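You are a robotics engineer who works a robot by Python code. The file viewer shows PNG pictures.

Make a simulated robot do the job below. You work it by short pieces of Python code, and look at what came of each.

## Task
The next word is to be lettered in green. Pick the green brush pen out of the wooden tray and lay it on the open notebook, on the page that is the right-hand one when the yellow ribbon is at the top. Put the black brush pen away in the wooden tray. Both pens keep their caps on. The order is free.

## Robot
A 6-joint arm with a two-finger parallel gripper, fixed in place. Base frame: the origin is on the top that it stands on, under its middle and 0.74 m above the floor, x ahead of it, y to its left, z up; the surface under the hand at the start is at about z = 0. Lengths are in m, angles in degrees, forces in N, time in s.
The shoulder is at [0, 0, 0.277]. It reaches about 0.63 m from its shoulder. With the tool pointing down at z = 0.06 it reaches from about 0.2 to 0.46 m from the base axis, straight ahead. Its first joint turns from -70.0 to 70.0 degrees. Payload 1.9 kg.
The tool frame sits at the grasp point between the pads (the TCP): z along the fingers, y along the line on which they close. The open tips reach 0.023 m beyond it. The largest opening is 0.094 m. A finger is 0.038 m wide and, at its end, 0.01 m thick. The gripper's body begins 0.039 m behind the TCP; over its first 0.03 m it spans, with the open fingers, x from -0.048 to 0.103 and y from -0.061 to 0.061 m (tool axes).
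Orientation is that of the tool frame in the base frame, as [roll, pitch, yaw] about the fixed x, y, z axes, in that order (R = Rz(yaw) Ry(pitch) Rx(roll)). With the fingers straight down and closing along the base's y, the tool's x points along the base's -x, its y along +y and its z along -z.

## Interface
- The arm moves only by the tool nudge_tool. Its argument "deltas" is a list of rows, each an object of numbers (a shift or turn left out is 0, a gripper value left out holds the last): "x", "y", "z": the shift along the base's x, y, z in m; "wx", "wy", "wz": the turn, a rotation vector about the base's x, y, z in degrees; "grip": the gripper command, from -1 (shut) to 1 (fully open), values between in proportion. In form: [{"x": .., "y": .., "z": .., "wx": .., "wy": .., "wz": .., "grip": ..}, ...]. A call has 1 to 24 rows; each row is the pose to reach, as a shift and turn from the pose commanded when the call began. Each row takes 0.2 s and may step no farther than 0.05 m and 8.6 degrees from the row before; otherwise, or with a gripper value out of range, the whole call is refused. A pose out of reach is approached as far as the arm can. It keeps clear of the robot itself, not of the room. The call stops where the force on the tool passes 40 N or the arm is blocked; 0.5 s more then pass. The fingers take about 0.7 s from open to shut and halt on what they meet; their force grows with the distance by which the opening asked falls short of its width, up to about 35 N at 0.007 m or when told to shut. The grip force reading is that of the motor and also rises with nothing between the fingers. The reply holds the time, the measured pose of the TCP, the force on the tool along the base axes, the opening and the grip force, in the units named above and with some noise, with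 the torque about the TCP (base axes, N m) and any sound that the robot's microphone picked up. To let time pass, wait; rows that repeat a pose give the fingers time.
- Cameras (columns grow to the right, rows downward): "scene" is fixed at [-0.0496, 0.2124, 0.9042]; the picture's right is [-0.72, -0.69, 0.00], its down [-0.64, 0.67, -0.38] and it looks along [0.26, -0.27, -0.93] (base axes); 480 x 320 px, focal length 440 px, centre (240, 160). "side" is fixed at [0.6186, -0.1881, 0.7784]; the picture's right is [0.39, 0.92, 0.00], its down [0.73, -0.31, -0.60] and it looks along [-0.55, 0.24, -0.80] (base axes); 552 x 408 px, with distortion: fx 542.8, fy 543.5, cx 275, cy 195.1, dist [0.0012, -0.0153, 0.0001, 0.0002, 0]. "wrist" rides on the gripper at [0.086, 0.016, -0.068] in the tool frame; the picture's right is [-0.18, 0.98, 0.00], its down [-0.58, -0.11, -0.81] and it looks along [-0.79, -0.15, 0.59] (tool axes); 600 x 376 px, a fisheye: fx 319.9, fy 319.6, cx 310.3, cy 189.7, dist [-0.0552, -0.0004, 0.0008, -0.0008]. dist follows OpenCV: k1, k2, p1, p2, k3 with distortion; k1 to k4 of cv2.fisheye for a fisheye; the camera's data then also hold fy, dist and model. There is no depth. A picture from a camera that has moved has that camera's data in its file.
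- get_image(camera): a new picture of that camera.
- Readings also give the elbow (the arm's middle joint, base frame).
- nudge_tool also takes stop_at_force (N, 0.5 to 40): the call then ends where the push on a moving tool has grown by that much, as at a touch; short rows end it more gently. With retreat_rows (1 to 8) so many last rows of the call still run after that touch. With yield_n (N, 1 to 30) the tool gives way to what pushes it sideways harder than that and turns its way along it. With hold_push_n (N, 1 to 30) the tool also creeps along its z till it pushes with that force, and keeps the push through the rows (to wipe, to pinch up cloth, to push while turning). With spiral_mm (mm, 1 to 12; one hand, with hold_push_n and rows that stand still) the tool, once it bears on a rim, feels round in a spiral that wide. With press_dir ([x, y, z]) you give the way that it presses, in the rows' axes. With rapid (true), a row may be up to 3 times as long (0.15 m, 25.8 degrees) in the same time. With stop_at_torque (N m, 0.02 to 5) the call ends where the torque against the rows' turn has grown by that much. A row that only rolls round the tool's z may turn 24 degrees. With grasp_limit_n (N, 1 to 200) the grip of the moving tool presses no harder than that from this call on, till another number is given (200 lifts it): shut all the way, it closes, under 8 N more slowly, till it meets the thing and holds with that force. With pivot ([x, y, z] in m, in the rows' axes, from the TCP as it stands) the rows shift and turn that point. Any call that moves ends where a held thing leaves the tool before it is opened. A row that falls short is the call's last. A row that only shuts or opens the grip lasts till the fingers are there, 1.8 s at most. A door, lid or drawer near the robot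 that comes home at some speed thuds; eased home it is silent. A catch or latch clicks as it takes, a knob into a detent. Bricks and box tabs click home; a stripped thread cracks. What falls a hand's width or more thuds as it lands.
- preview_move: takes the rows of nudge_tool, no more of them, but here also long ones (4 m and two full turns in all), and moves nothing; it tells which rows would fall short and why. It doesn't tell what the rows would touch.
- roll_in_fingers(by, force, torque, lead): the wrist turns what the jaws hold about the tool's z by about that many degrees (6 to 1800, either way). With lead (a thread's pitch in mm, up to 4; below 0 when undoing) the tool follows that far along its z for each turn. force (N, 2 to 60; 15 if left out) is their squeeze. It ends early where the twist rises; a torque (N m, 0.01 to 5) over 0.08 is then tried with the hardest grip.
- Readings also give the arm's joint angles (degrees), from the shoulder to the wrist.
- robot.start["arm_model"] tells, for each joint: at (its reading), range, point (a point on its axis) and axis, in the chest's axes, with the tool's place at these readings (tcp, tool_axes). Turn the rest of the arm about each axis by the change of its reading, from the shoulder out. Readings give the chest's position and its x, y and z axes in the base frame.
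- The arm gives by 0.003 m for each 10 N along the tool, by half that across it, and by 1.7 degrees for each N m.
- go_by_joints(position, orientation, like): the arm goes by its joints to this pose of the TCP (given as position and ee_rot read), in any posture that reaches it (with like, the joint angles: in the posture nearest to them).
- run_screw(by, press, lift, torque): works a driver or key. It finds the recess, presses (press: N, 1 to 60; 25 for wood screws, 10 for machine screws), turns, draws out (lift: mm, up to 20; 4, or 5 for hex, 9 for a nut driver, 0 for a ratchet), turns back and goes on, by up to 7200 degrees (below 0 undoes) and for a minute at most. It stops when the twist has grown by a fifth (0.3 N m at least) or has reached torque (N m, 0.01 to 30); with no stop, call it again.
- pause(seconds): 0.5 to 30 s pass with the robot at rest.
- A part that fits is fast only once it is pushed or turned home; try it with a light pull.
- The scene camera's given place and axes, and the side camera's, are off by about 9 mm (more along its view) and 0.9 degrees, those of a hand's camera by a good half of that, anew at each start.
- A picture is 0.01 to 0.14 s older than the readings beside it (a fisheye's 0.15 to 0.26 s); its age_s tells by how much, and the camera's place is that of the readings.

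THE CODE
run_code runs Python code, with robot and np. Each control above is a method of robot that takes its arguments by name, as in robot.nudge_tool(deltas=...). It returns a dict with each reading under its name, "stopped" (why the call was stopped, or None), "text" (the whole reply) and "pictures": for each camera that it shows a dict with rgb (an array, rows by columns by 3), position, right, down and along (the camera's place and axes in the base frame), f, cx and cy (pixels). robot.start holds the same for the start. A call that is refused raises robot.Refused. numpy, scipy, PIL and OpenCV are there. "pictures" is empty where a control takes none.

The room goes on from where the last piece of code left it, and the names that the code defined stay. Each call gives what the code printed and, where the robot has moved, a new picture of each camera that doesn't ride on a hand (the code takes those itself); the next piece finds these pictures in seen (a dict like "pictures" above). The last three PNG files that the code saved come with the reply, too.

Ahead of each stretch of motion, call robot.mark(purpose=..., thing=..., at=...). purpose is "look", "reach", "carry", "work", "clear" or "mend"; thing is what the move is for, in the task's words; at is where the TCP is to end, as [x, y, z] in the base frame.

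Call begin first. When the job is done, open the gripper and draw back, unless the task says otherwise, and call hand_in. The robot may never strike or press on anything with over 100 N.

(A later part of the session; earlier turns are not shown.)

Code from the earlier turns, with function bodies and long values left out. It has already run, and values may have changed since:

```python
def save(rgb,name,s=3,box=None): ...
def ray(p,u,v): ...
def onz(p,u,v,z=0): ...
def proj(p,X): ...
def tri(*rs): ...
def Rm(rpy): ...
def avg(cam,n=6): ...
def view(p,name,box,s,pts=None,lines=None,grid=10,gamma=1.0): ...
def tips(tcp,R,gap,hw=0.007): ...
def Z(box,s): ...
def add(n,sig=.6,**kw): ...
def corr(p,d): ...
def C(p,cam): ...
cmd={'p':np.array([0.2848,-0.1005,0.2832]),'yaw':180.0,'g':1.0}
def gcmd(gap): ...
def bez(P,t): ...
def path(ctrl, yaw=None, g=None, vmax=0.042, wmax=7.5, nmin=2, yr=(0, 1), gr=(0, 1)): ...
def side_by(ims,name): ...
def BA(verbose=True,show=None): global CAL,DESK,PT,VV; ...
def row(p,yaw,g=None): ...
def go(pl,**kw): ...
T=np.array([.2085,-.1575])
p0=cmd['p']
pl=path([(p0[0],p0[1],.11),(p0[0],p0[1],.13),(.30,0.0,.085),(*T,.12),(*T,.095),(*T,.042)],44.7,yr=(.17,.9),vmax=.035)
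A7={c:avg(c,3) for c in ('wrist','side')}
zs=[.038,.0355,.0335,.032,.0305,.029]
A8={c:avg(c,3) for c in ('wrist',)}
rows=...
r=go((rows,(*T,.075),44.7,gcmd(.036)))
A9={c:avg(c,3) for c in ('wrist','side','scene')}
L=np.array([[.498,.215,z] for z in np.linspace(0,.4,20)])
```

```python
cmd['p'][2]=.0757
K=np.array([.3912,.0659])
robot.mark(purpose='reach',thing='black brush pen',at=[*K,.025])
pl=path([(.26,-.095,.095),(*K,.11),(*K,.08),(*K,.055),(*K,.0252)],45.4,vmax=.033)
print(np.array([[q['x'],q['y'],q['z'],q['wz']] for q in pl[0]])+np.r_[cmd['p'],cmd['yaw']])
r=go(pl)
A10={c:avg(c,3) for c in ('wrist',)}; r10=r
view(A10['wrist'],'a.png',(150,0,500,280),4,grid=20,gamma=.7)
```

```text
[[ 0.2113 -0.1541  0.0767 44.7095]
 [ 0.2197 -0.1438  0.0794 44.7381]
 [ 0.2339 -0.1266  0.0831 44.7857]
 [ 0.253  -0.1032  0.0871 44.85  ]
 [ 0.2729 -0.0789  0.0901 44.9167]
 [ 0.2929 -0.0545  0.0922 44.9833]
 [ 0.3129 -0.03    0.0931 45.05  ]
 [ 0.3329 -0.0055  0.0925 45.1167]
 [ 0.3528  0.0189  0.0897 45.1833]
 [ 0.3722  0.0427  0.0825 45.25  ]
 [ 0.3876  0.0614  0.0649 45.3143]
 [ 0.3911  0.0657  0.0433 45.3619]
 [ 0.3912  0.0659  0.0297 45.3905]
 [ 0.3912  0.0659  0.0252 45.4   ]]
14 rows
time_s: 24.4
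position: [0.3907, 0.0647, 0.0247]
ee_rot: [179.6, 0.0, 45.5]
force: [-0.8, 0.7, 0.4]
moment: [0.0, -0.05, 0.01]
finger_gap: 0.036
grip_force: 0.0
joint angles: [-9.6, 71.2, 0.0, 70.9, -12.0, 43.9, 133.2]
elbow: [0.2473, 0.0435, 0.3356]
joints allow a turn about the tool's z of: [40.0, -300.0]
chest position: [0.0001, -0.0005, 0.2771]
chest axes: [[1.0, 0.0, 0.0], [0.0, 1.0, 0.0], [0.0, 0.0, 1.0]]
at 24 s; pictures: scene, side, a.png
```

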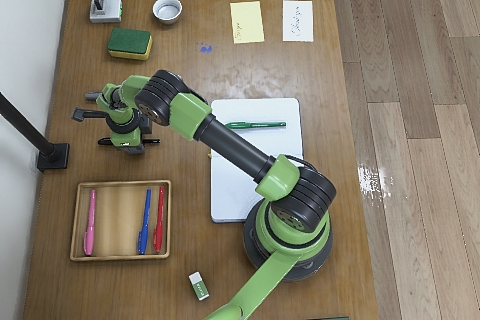

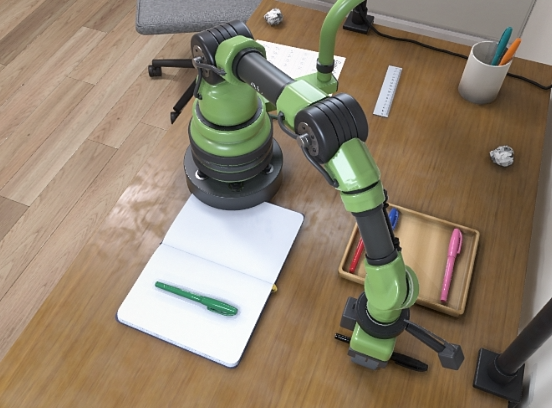

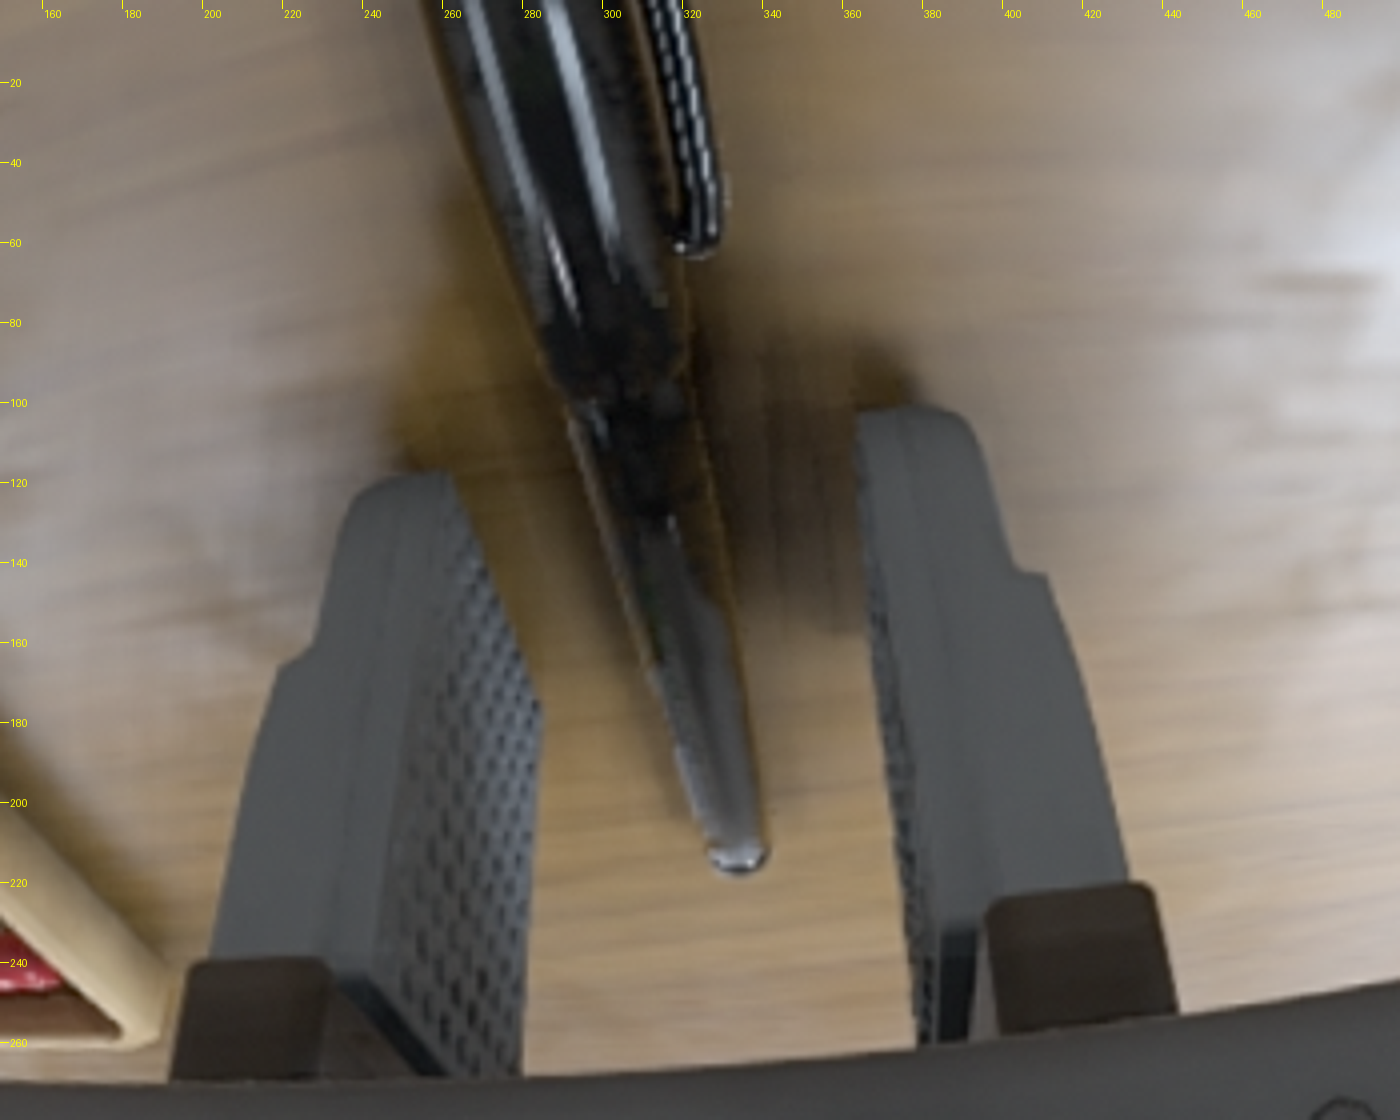

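```python
p=cmd['p'].copy()
r=go(([row(p,cmd['yaw'],gcmd(.02)),row(p,cmd['yaw'],-1)],p,cmd['yaw'],-1))
A11={c:avg(c,4) for c in ('wrist','side','scene')}; r11=r
view(A11['wrist'],'a.png',(150,0,500,280),4,grid=20,gamma=.7)
view(A11['scene'],'b.png',(60,100,190,270),8,gamma=.8)
view(A11['side'],'c.png',(320,290,480,400),9,gamma=.7)
```

```text
2 rows
time_s: 25.3
position: [0.3919, 0.064, 0.0254]
ee_rot: [179.6, 0.0, 45.4]
force: [0.9, -0.6, 1.0]
mean force: [0.29, 0.04, -0.17]
moment: [0.03, 0.0, -0.01]
finger_gap: 0.0093
grip_force: 34.5
joint angles: [-9.4, 71.3, 0.0, 70.7, -12.0, 44.1, 133.0]
elbow: [0.2488, 0.0422, 0.3368]
joints allow a turn about the tool's z of: [40.0, -300.0]
chest position: [0.0001, -0.0005, 0.2771]
chest axes: [[1.0, 0.0, 0.0], [0.0, 1.0, 0.0], [0.0, 0.0, 1.0]]
at 25 s; pictures: scene, side, a.png, b.png, c.png
```

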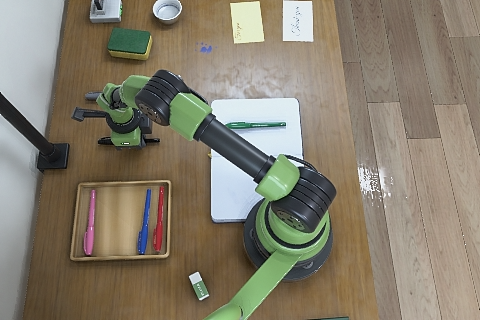

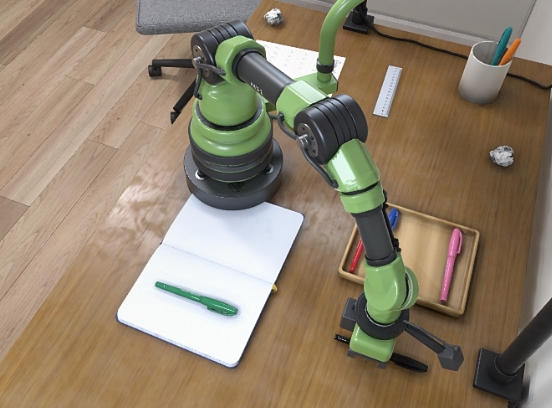

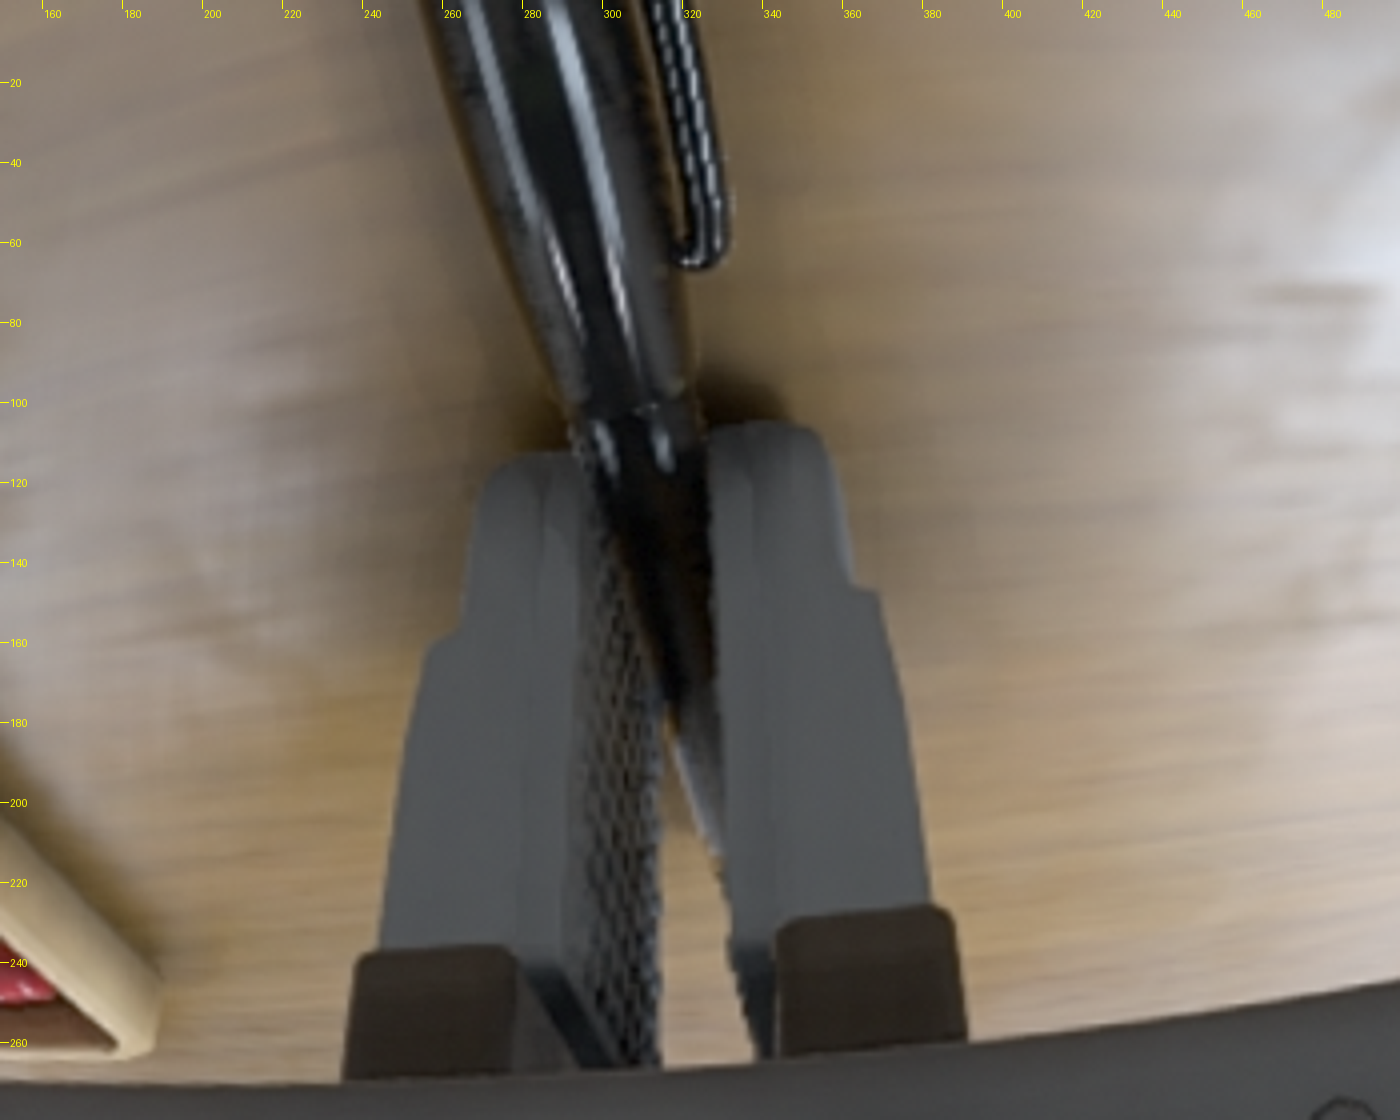

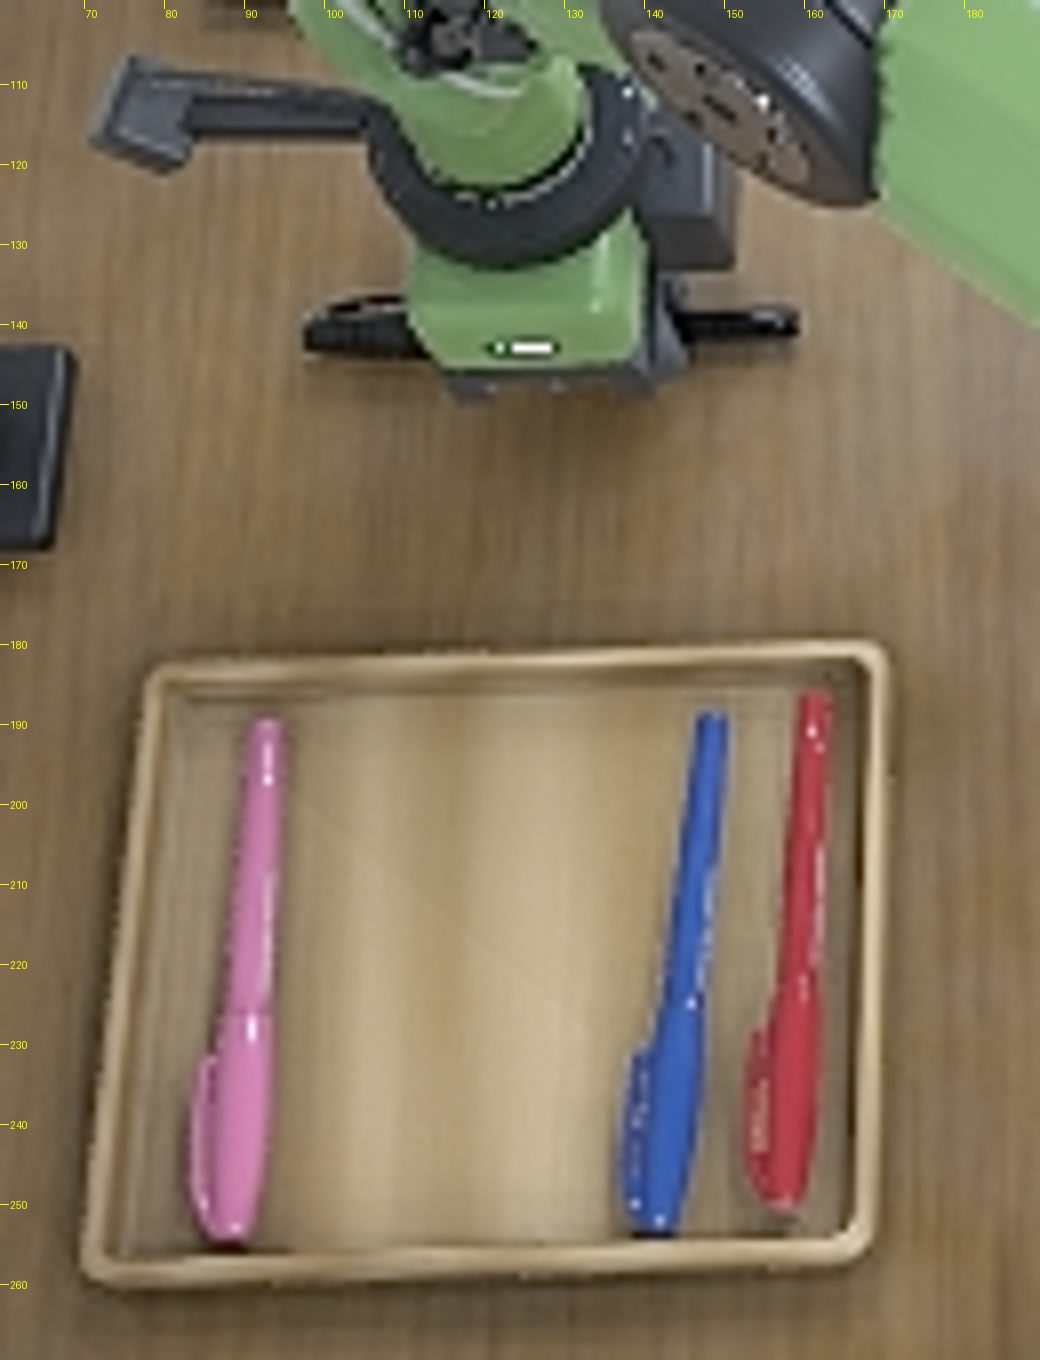

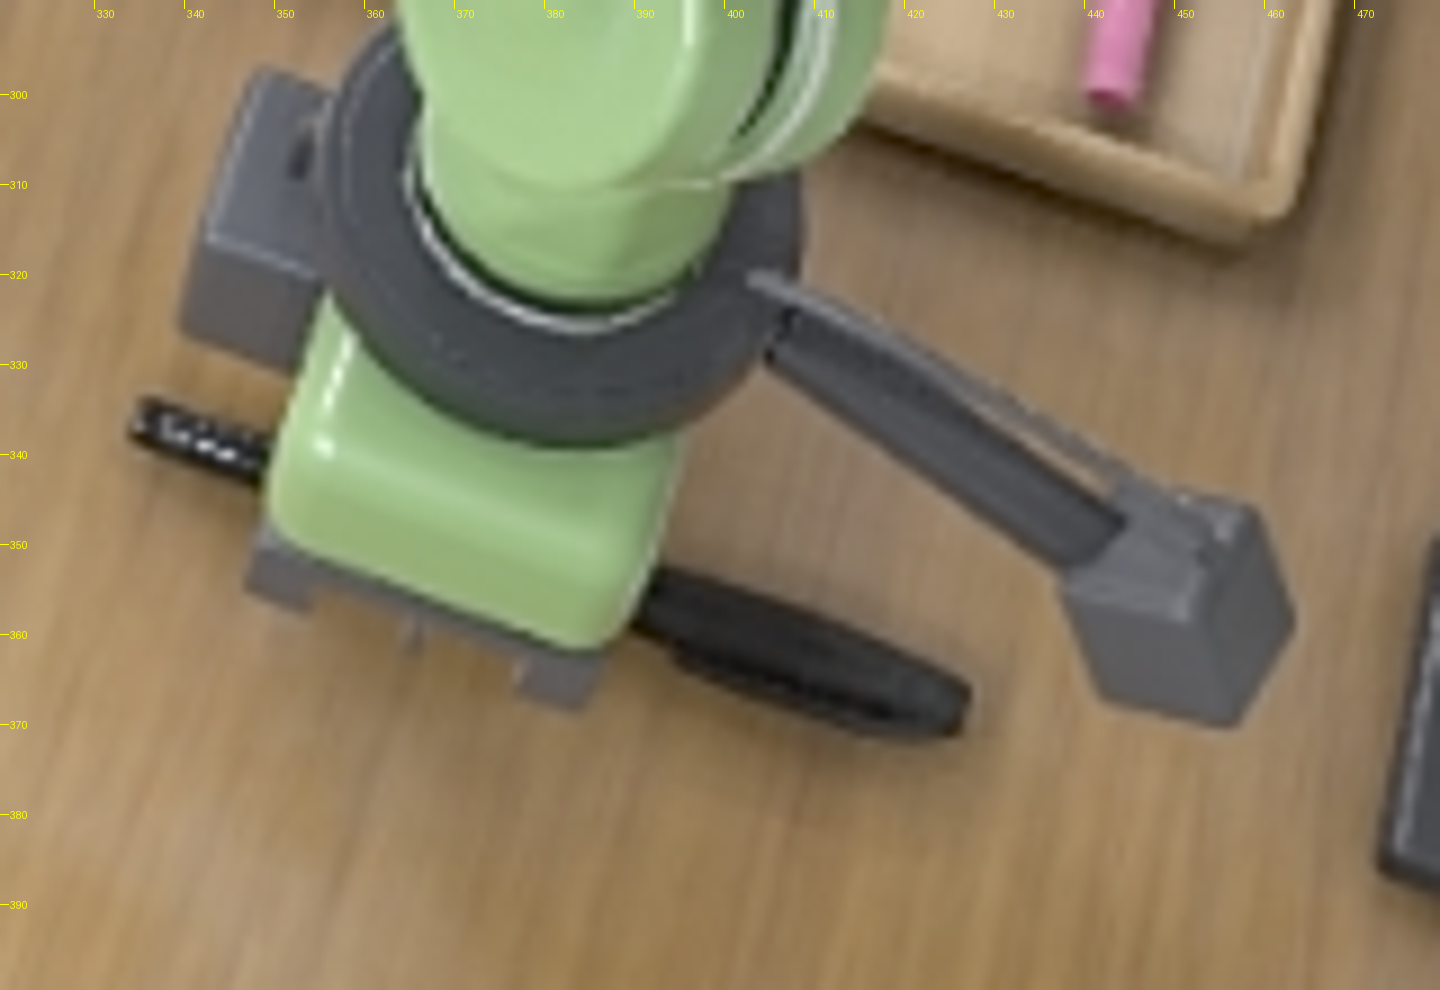

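```python
cmd['p']=np.array([.3912,.0650,.0252])
T=np.array([.2921,.1991]); p0=cmd['p']
robot.mark(purpose='carry',thing='black brush pen',at=[*T,.029])
pl=path([(p0[0],p0[1],.09),(p0[0],p0[1],.10),(*T,.11),(*T,.09),(*T,.046)],133.0,yr=(.15,.92),vmax=.03,wmax=8.2)
print(np.array([[q['x'],q['y'],q['z'],q['wz']] for q in pl[0]])+np.r_[cmd['p'],cmd['yaw']])
r=go(pl)
A12={c:avg(c,4) for c in ('wrist','side','scene')}; r12=r
view(A12['wrist'],'a.png',(0,0,600,376),2.4,grid=20,gamma=.8)
view(A12['scene'],'b.png',(60,160,190,275),8,gamma=.8)
view(A12['side'],'c.png',(330,185,490,325),8,gamma=.8)
```

```text
[[  0.3912   0.065    0.027   45.4   ]
 [  0.3912   0.065    0.0323  45.4   ]
 [  0.3911   0.0652   0.0413  45.4246]
 [  0.3902   0.0663   0.0537  46.8434]
 [  0.3869   0.0709   0.0685  50.445 ]
 [  0.3797   0.0805   0.0804  56.2294]
 [  0.3707   0.0928   0.0877  63.9319]
 [  0.3609   0.1059   0.0922  71.9155]
 [  0.351    0.1194   0.0948  79.8991]
 [  0.3409   0.133    0.096   87.8827]
 [  0.3308   0.1467   0.096   95.8663]
 [  0.3208   0.1603   0.0946 103.8499]
 [  0.3109   0.1737   0.0913 111.8335]
 [  0.3016   0.1863   0.0849 119.7827]
 [  0.2949   0.1954   0.0739 126.2874]
 [  0.2925   0.1985   0.062  130.6094]
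 [  0.2921   0.1991   0.0531 132.7485]
 [  0.2921   0.1991   0.0478 133.    ]
 [  0.2921   0.1991   0.046  133.    ]]
19 rows
time_s: 29.5
position: [0.2907, 0.2006, 0.0454]
ee_rot: [180.0, 0.0, 132.8]
force: [-0.1, -0.4, 0.2]
moment: [-0.01, 0.03, -0.03]
finger_gap: 0.0093
grip_force: 34.7
joint angles: [-34.5, 61.1, 0.0, 91.3, -8.1, 31.8, 73.5]
elbow: [0.195, 0.1347, 0.3802]
joints allow a turn about the tool's z of: [100.0, -240.0]
chest position: [0.0001, -0.0005, 0.2771]
chest axes: [[1.0, 0.0, 0.0], [0.0, 1.0, 0.0], [0.0, 0.0, 1.0]]
at 30 s; pictures: scene, side, a.png, b.png, c.png
```

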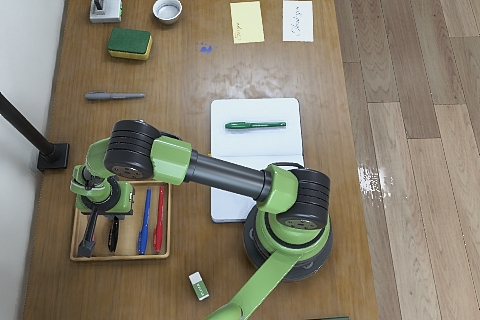

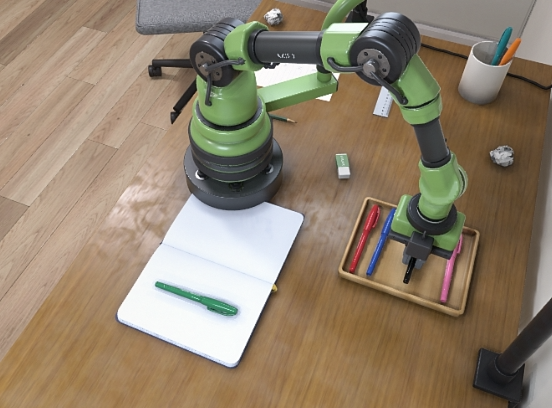

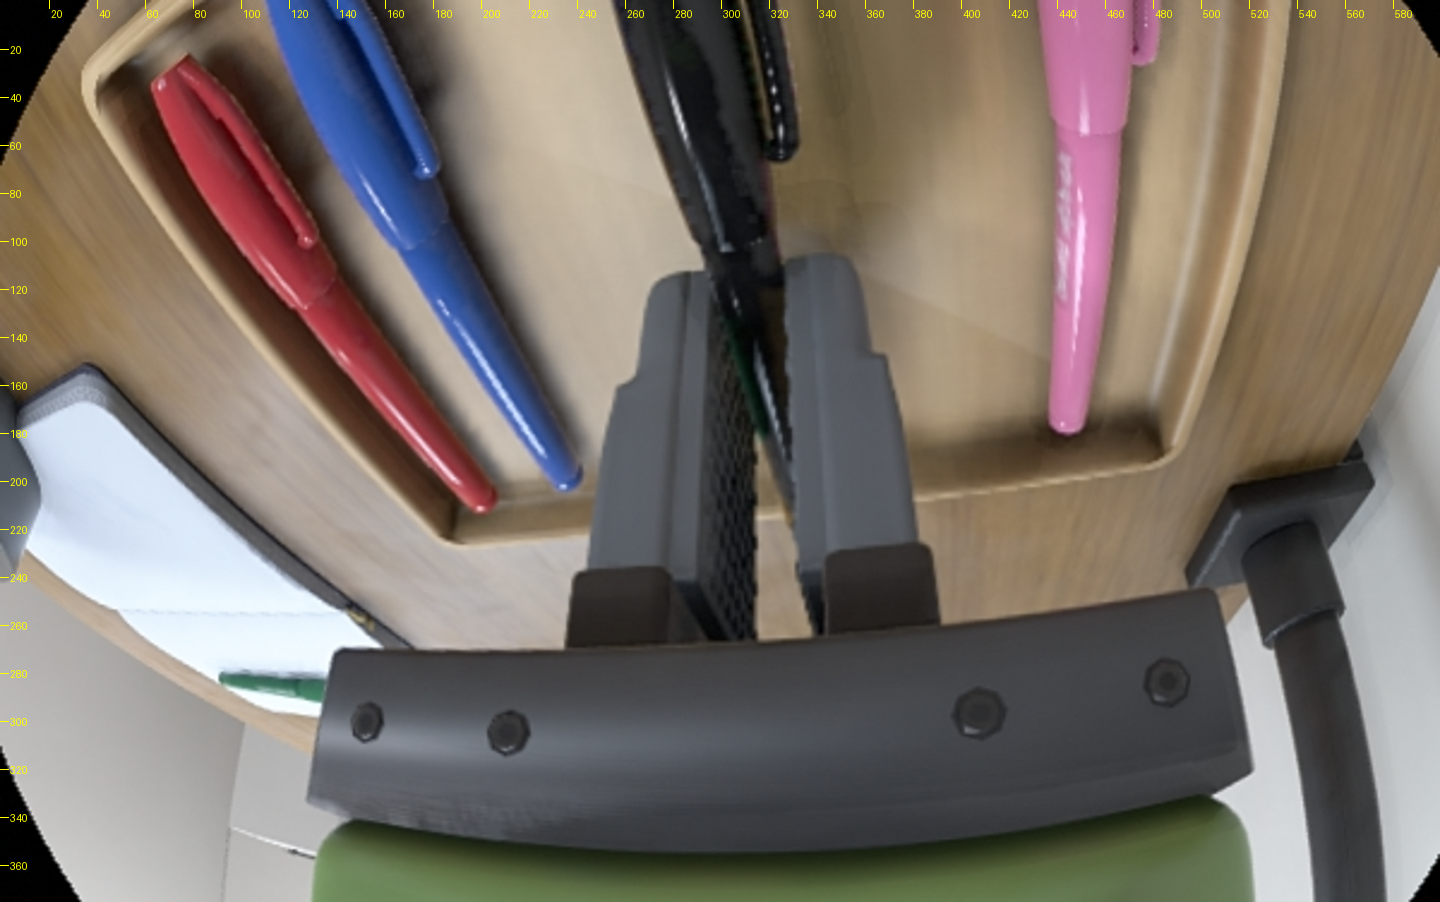

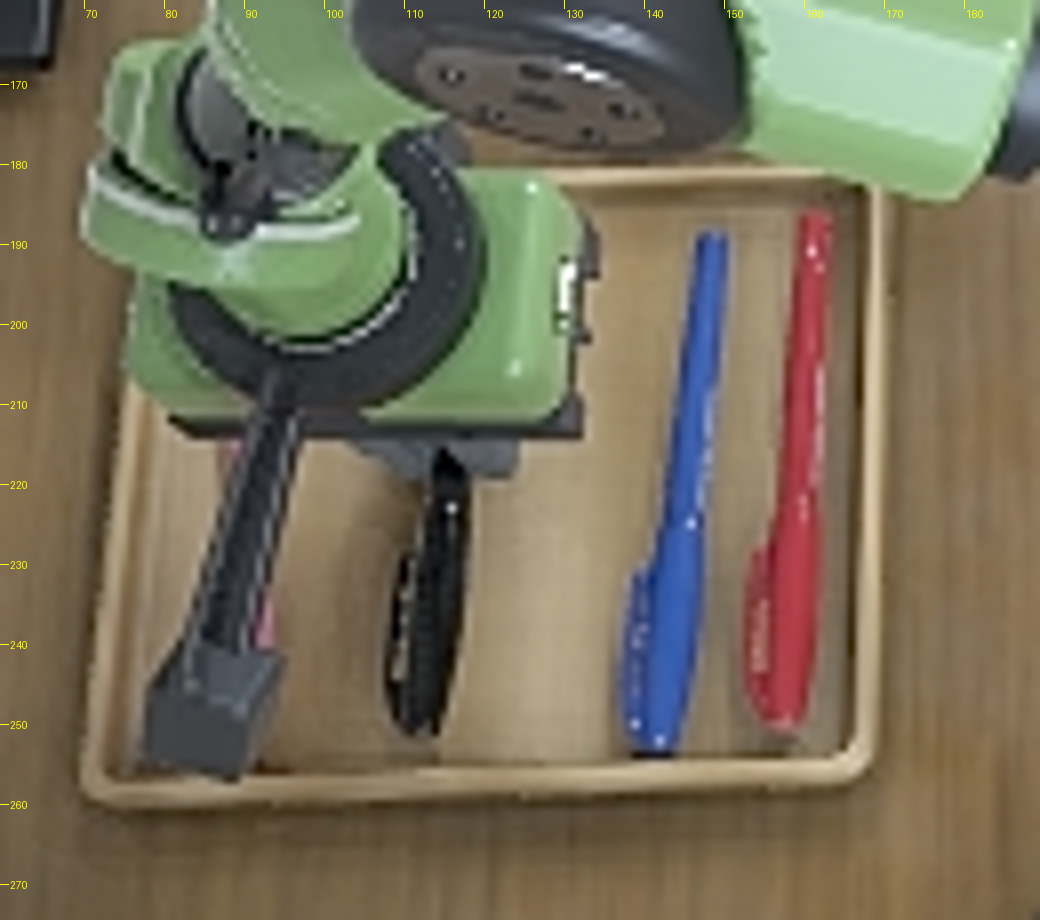

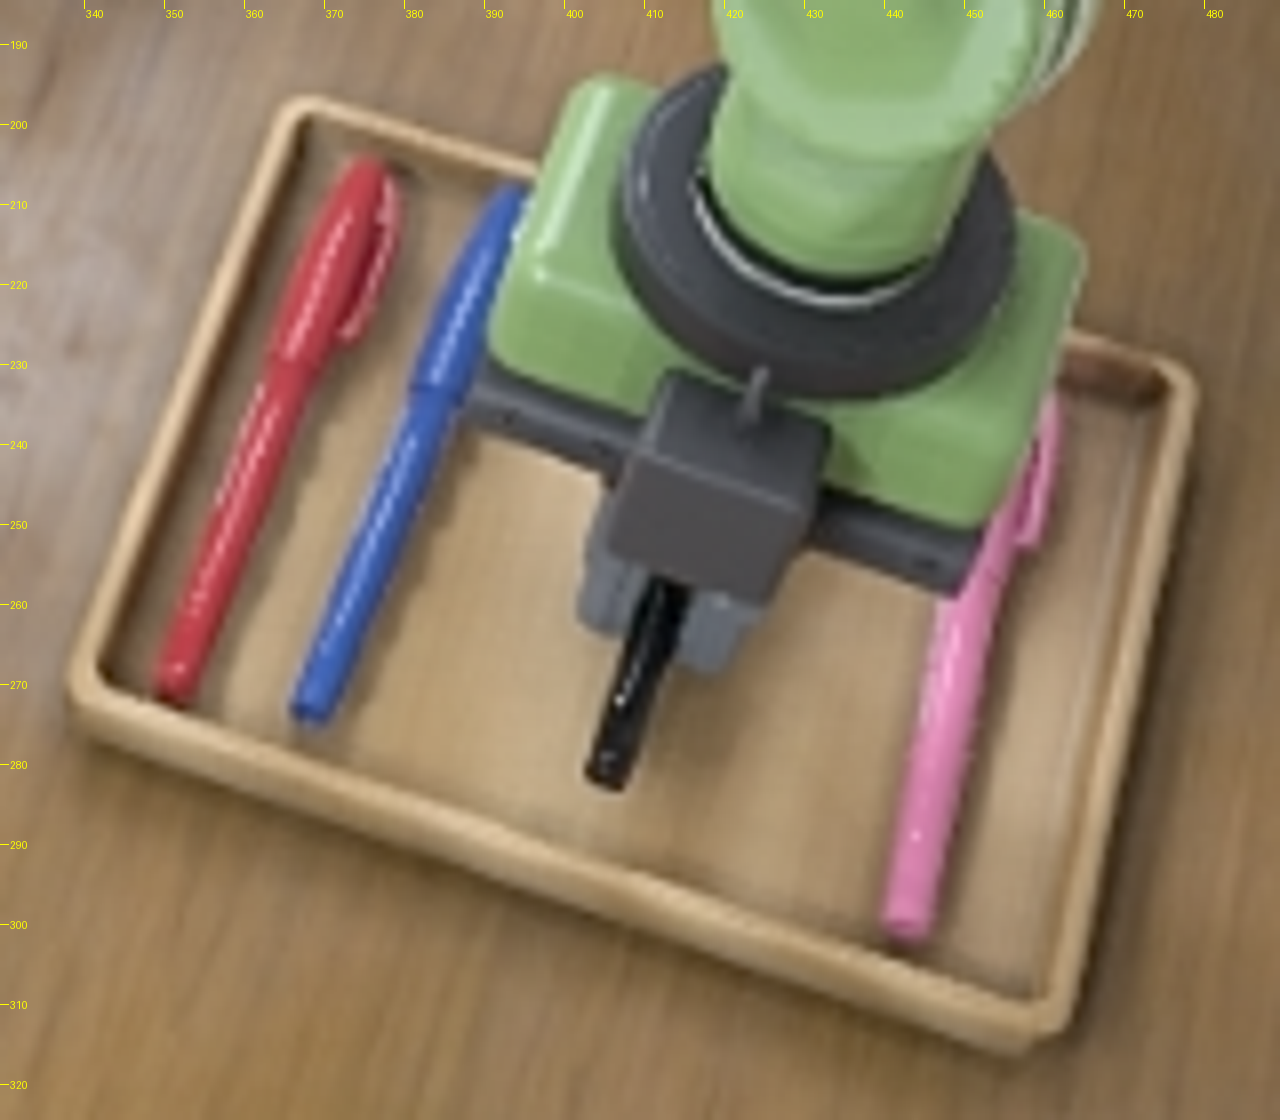

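```python
cap=onz(VV['scene'],*Z((60,160),8)(415,737),0.028); tail=onz(VV['side'],*Z((330,185),8)(605,779),0.0245)
ctr=np.mean([PT[k] for k in('tA','tB','tC','tD')],0); v=(PT['tC']+PT['tD']-PT['tA']-PT['tB']); v[2]=0; v/=np.linalg.norm(v)
print(cap,tail,(cap-ctr)@v,(tail-ctr)@v)
for k in ('b_cap','b_tail','p_cap','p_tail','r_cap','r_tail','g_cap','g_tail','tA','tB','tC','tD'): print(k,round((PT[k]-ctr)@v,4))
```

```text
[0.2339 0.264  0.028 ] [0.3265 0.1612 0.0245] 0.07144959557780144 -0.06679363120638551
b_cap 0.0732
b_tail -0.0649
p_cap 0.0722
p_tail -0.0666
r_cap 0.0682
r_tail -0.07
g_cap 0.0644
g_tail -0.0715
tA -0.0782
tB -0.0782
tC 0.0783
tD 0.0781
at 30 s; pictures: none, as the robot has not moved
```

```python
T=T+np.array([.0011,-.0011])
zs=[.041,.037,.034,.0315,.0295,.028,.0265,.025]
r=go(([row((*T,z),133.0) for z in zs],(*T,zs[-1]),133.0,None),stop_at_force=2.5)
A13={c:avg(c,3) for c in ('wrist','scene')}; r13=r
view(A13['wrist'],'a.png',(0,0,600,376),2.4,grid=20,gamma=.8)
view(A13['scene'],'b.png',(60,160,190,275),8,gamma=.8)
```

```text
STOPPED stopped in row 7: the force on the tool changed by as much as was asked; the commanded pose now lies on the row's line, as far along as the tool got
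8 rows
time_s: 31.5
position: [0.2932, 0.1983, 0.0289]
ee_rot: [180.0, 0.1, 132.8]
force: [-0.4, -0.3, 0.9]
moment: [-0.01, -0.03, -0.03]
finger_gap: 0.0093
grip_force: 34.9
joint angles: [-34.2, 64.3, 0.0, 89.6, -7.7, 30.1, 73.8]
elbow: [0.2005, 0.1358, 0.3675]
joints allow a turn about the tool's z of: [100.0, -240.0]
chest position: [0.0001, -0.0005, 0.2771]
chest axes: [[1.0, 0.0, 0.0], [0.0, 1.0, 0.0], [0.0, 0.0, 1.0]]
stopped in row 7: the force on the tool changed by as much as was asked; the commanded pose now lies on the row's line, as far along as the tool got
at 31 s; pictures: scene, side, a.png, b.png
```

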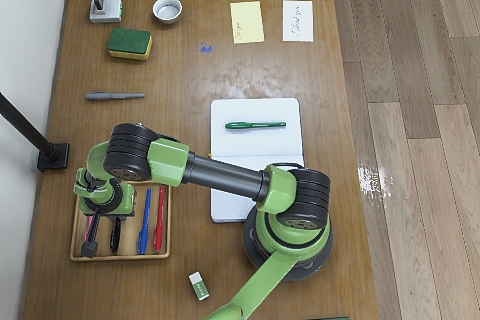

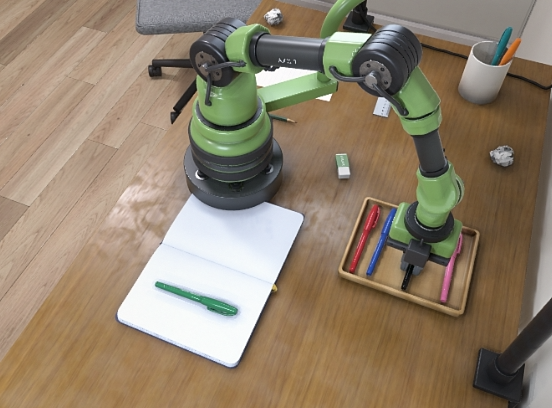

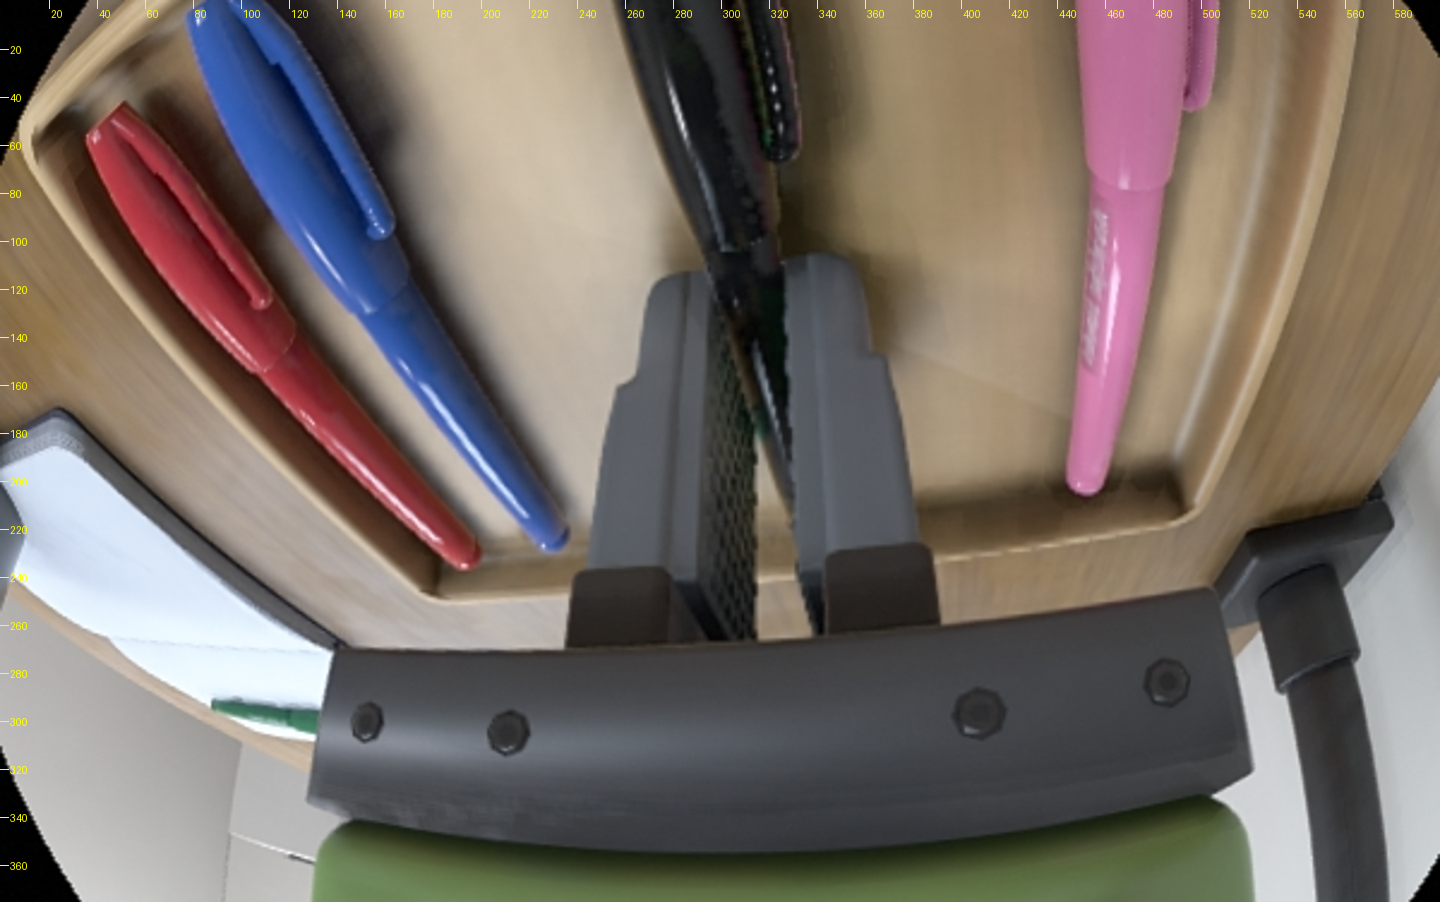

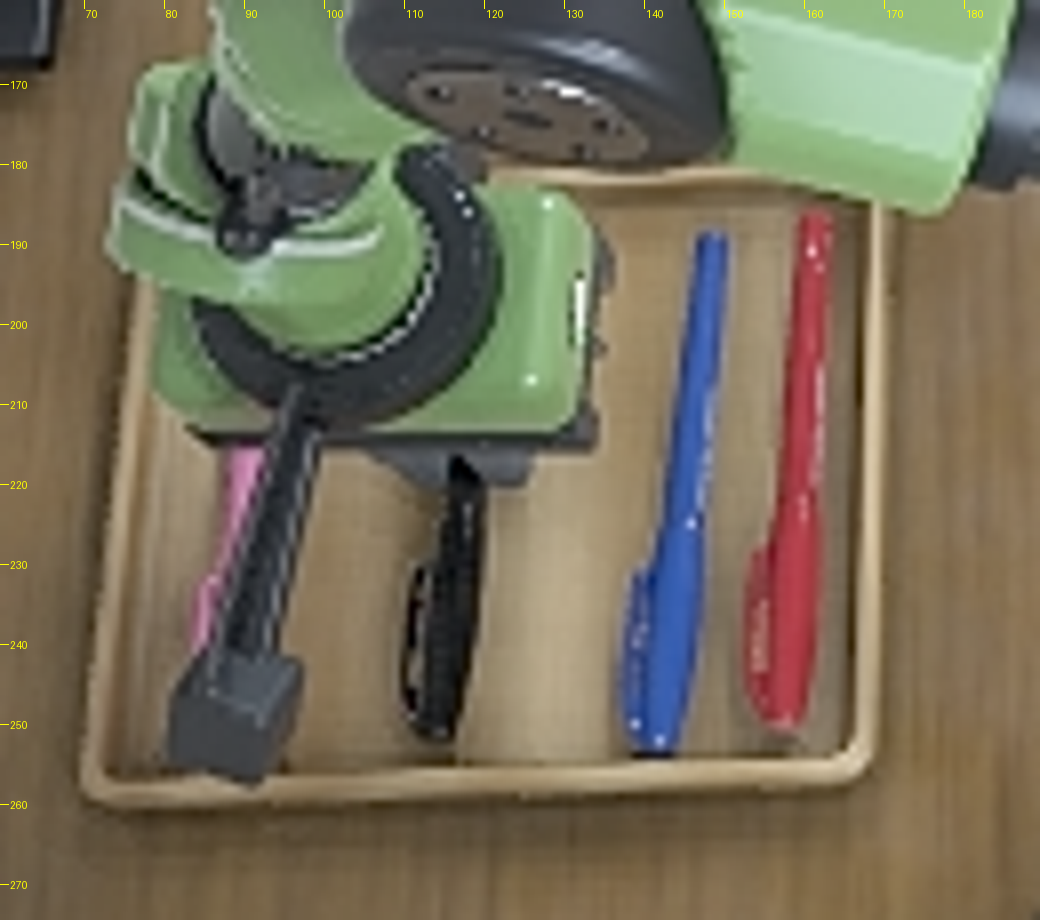

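```python
cmd['p']=np.array([*T,.0289]); cmd['yaw']=133.0; cmd['R']=Rm([180,0,133.0])
robot.mark(purpose='clear',thing='black brush pen',at=[*T,.19])
seq=[(.0289,.018),(.0289,.030),(.033,.036),(.046,.036),(.068,.036),(.098,.055),(.13,.075),(.16,.094),(.18,.094),(.19,.094)]
r=go(([row((*T,z),133.0,gcmd(g)) for z,g in seq],(*T,.19),133.0,1.0))
A14={c:avg(c,4) for c in ('wrist','side','scene')}
view(A14['side'],'a.png',(100,150,520,400),3.6,gamma=.9,grid=20)
view(A14['scene'],'b.png',(0,0,480,320),3,gamma=.9,grid=20)
view(A14['wrist'],'c.png',(0,0,600,376),2,grid=20,gamma=.8)
```

```text
10 rows
time_s: 34.5
position: [0.2919, 0.1979, 0.1909]
ee_rot: [179.8, 0.1, 133.2]
force: [0.9, -1.1, 0.6]
moment: [-0.02, 0.04, -0.05]
finger_gap: 0.0938
grip_force: 0.0
joint angles: [-34.2, 38.0, 0.0, 90.5, -16.1, 59.9, 64.9]
elbow: [0.1456, 0.0986, 0.4647]
joints allow a turn about the tool's z of: [100.0, -230.0]
chest position: [0.0001, -0.0005, 0.2771]
chest axes: [[1.0, 0.0, 0.0], [0.0, 1.0, 0.0], [0.0, 0.0, 1.0]]
at 34 s; pictures: scene, side, a.png, b.png, c.png
```

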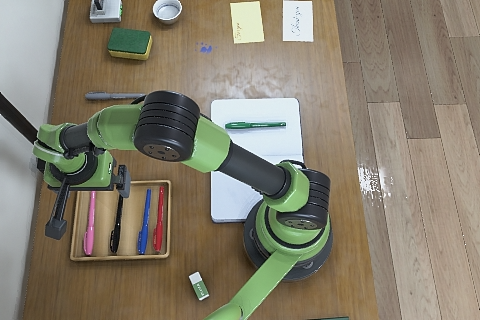

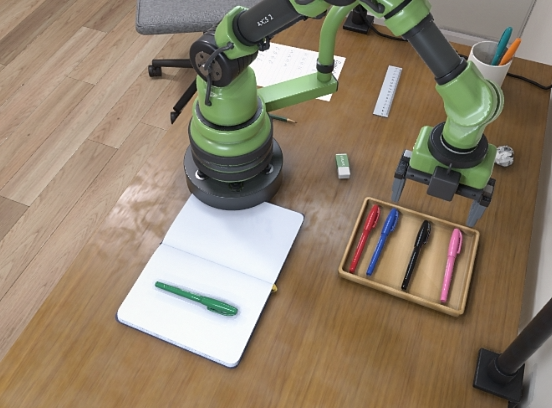

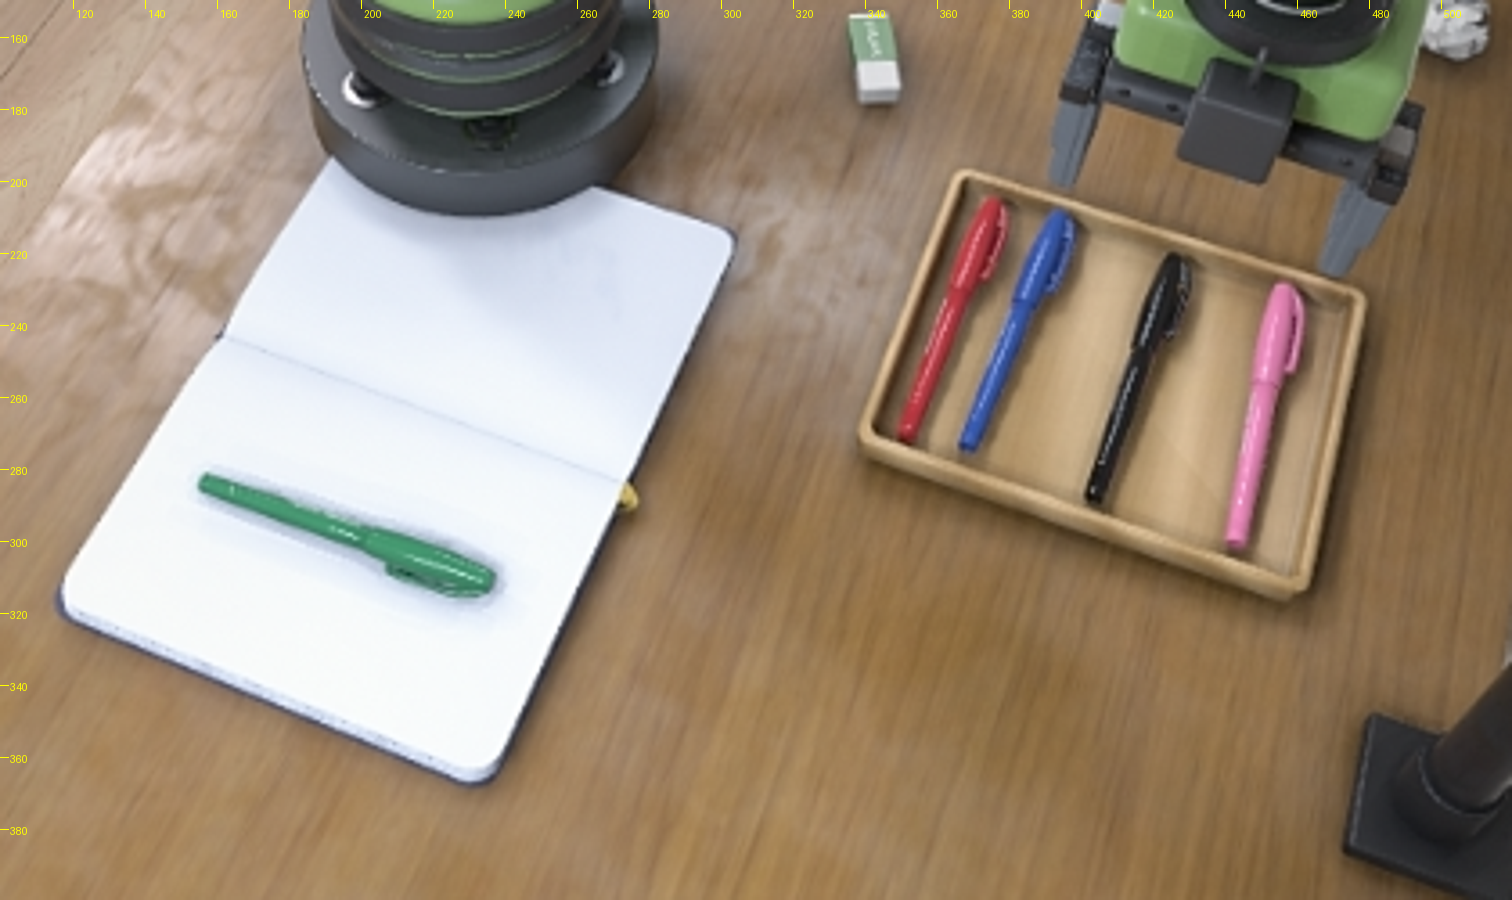

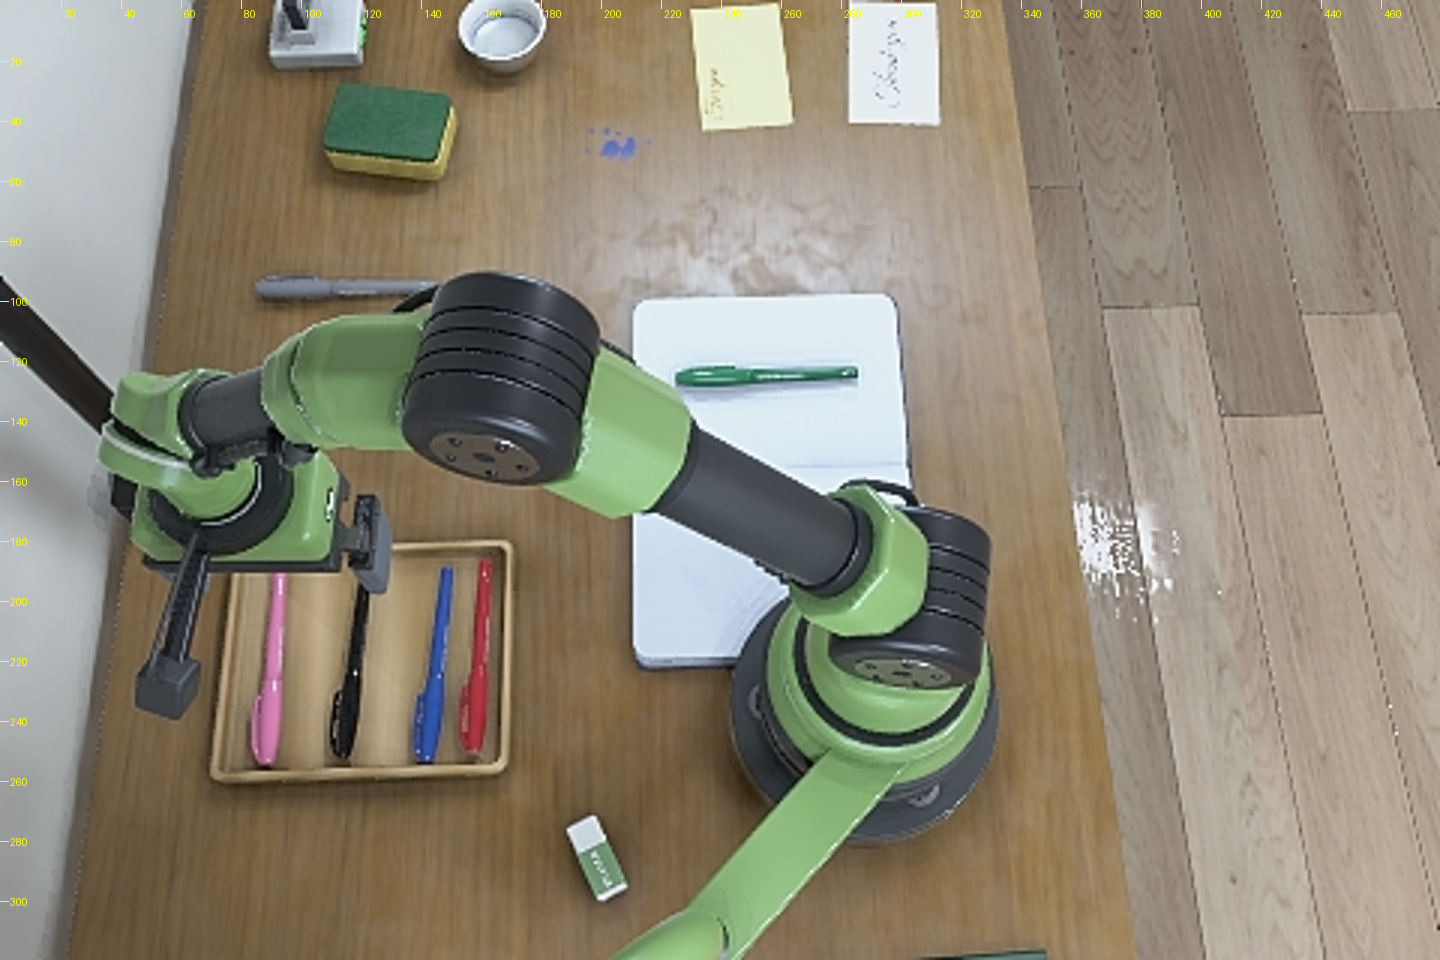

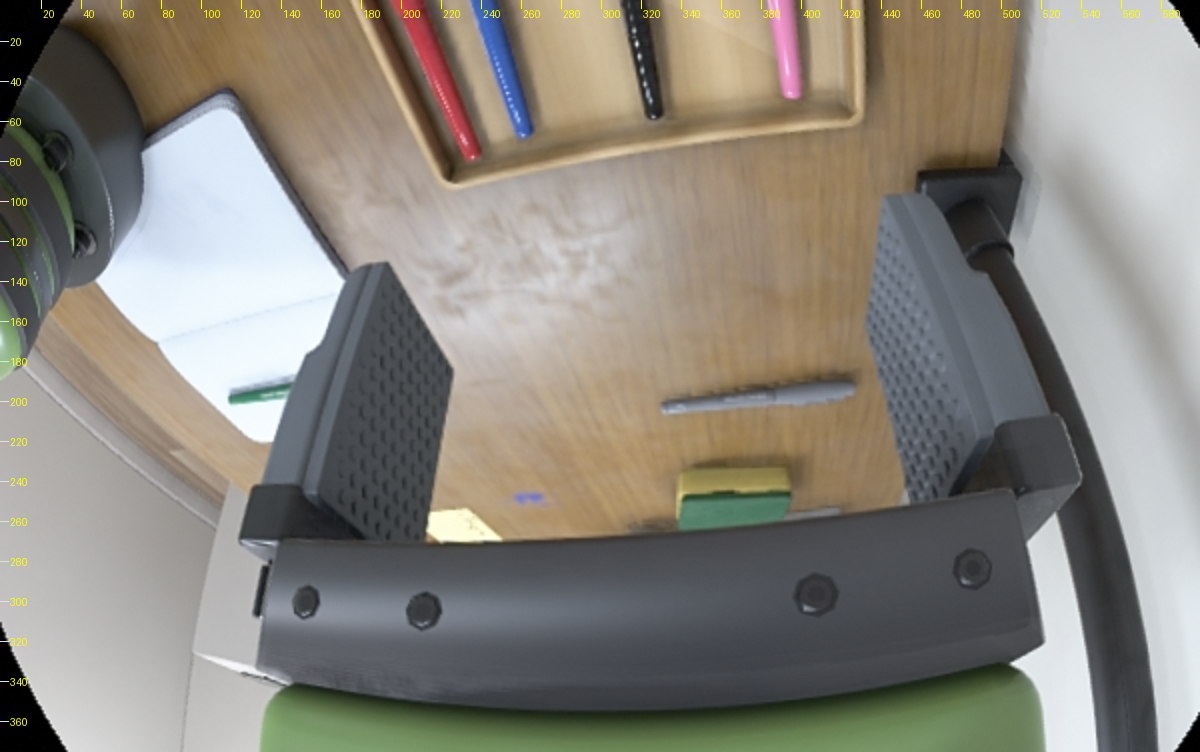

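Request:
hand_in()

```text
Handed in.
```

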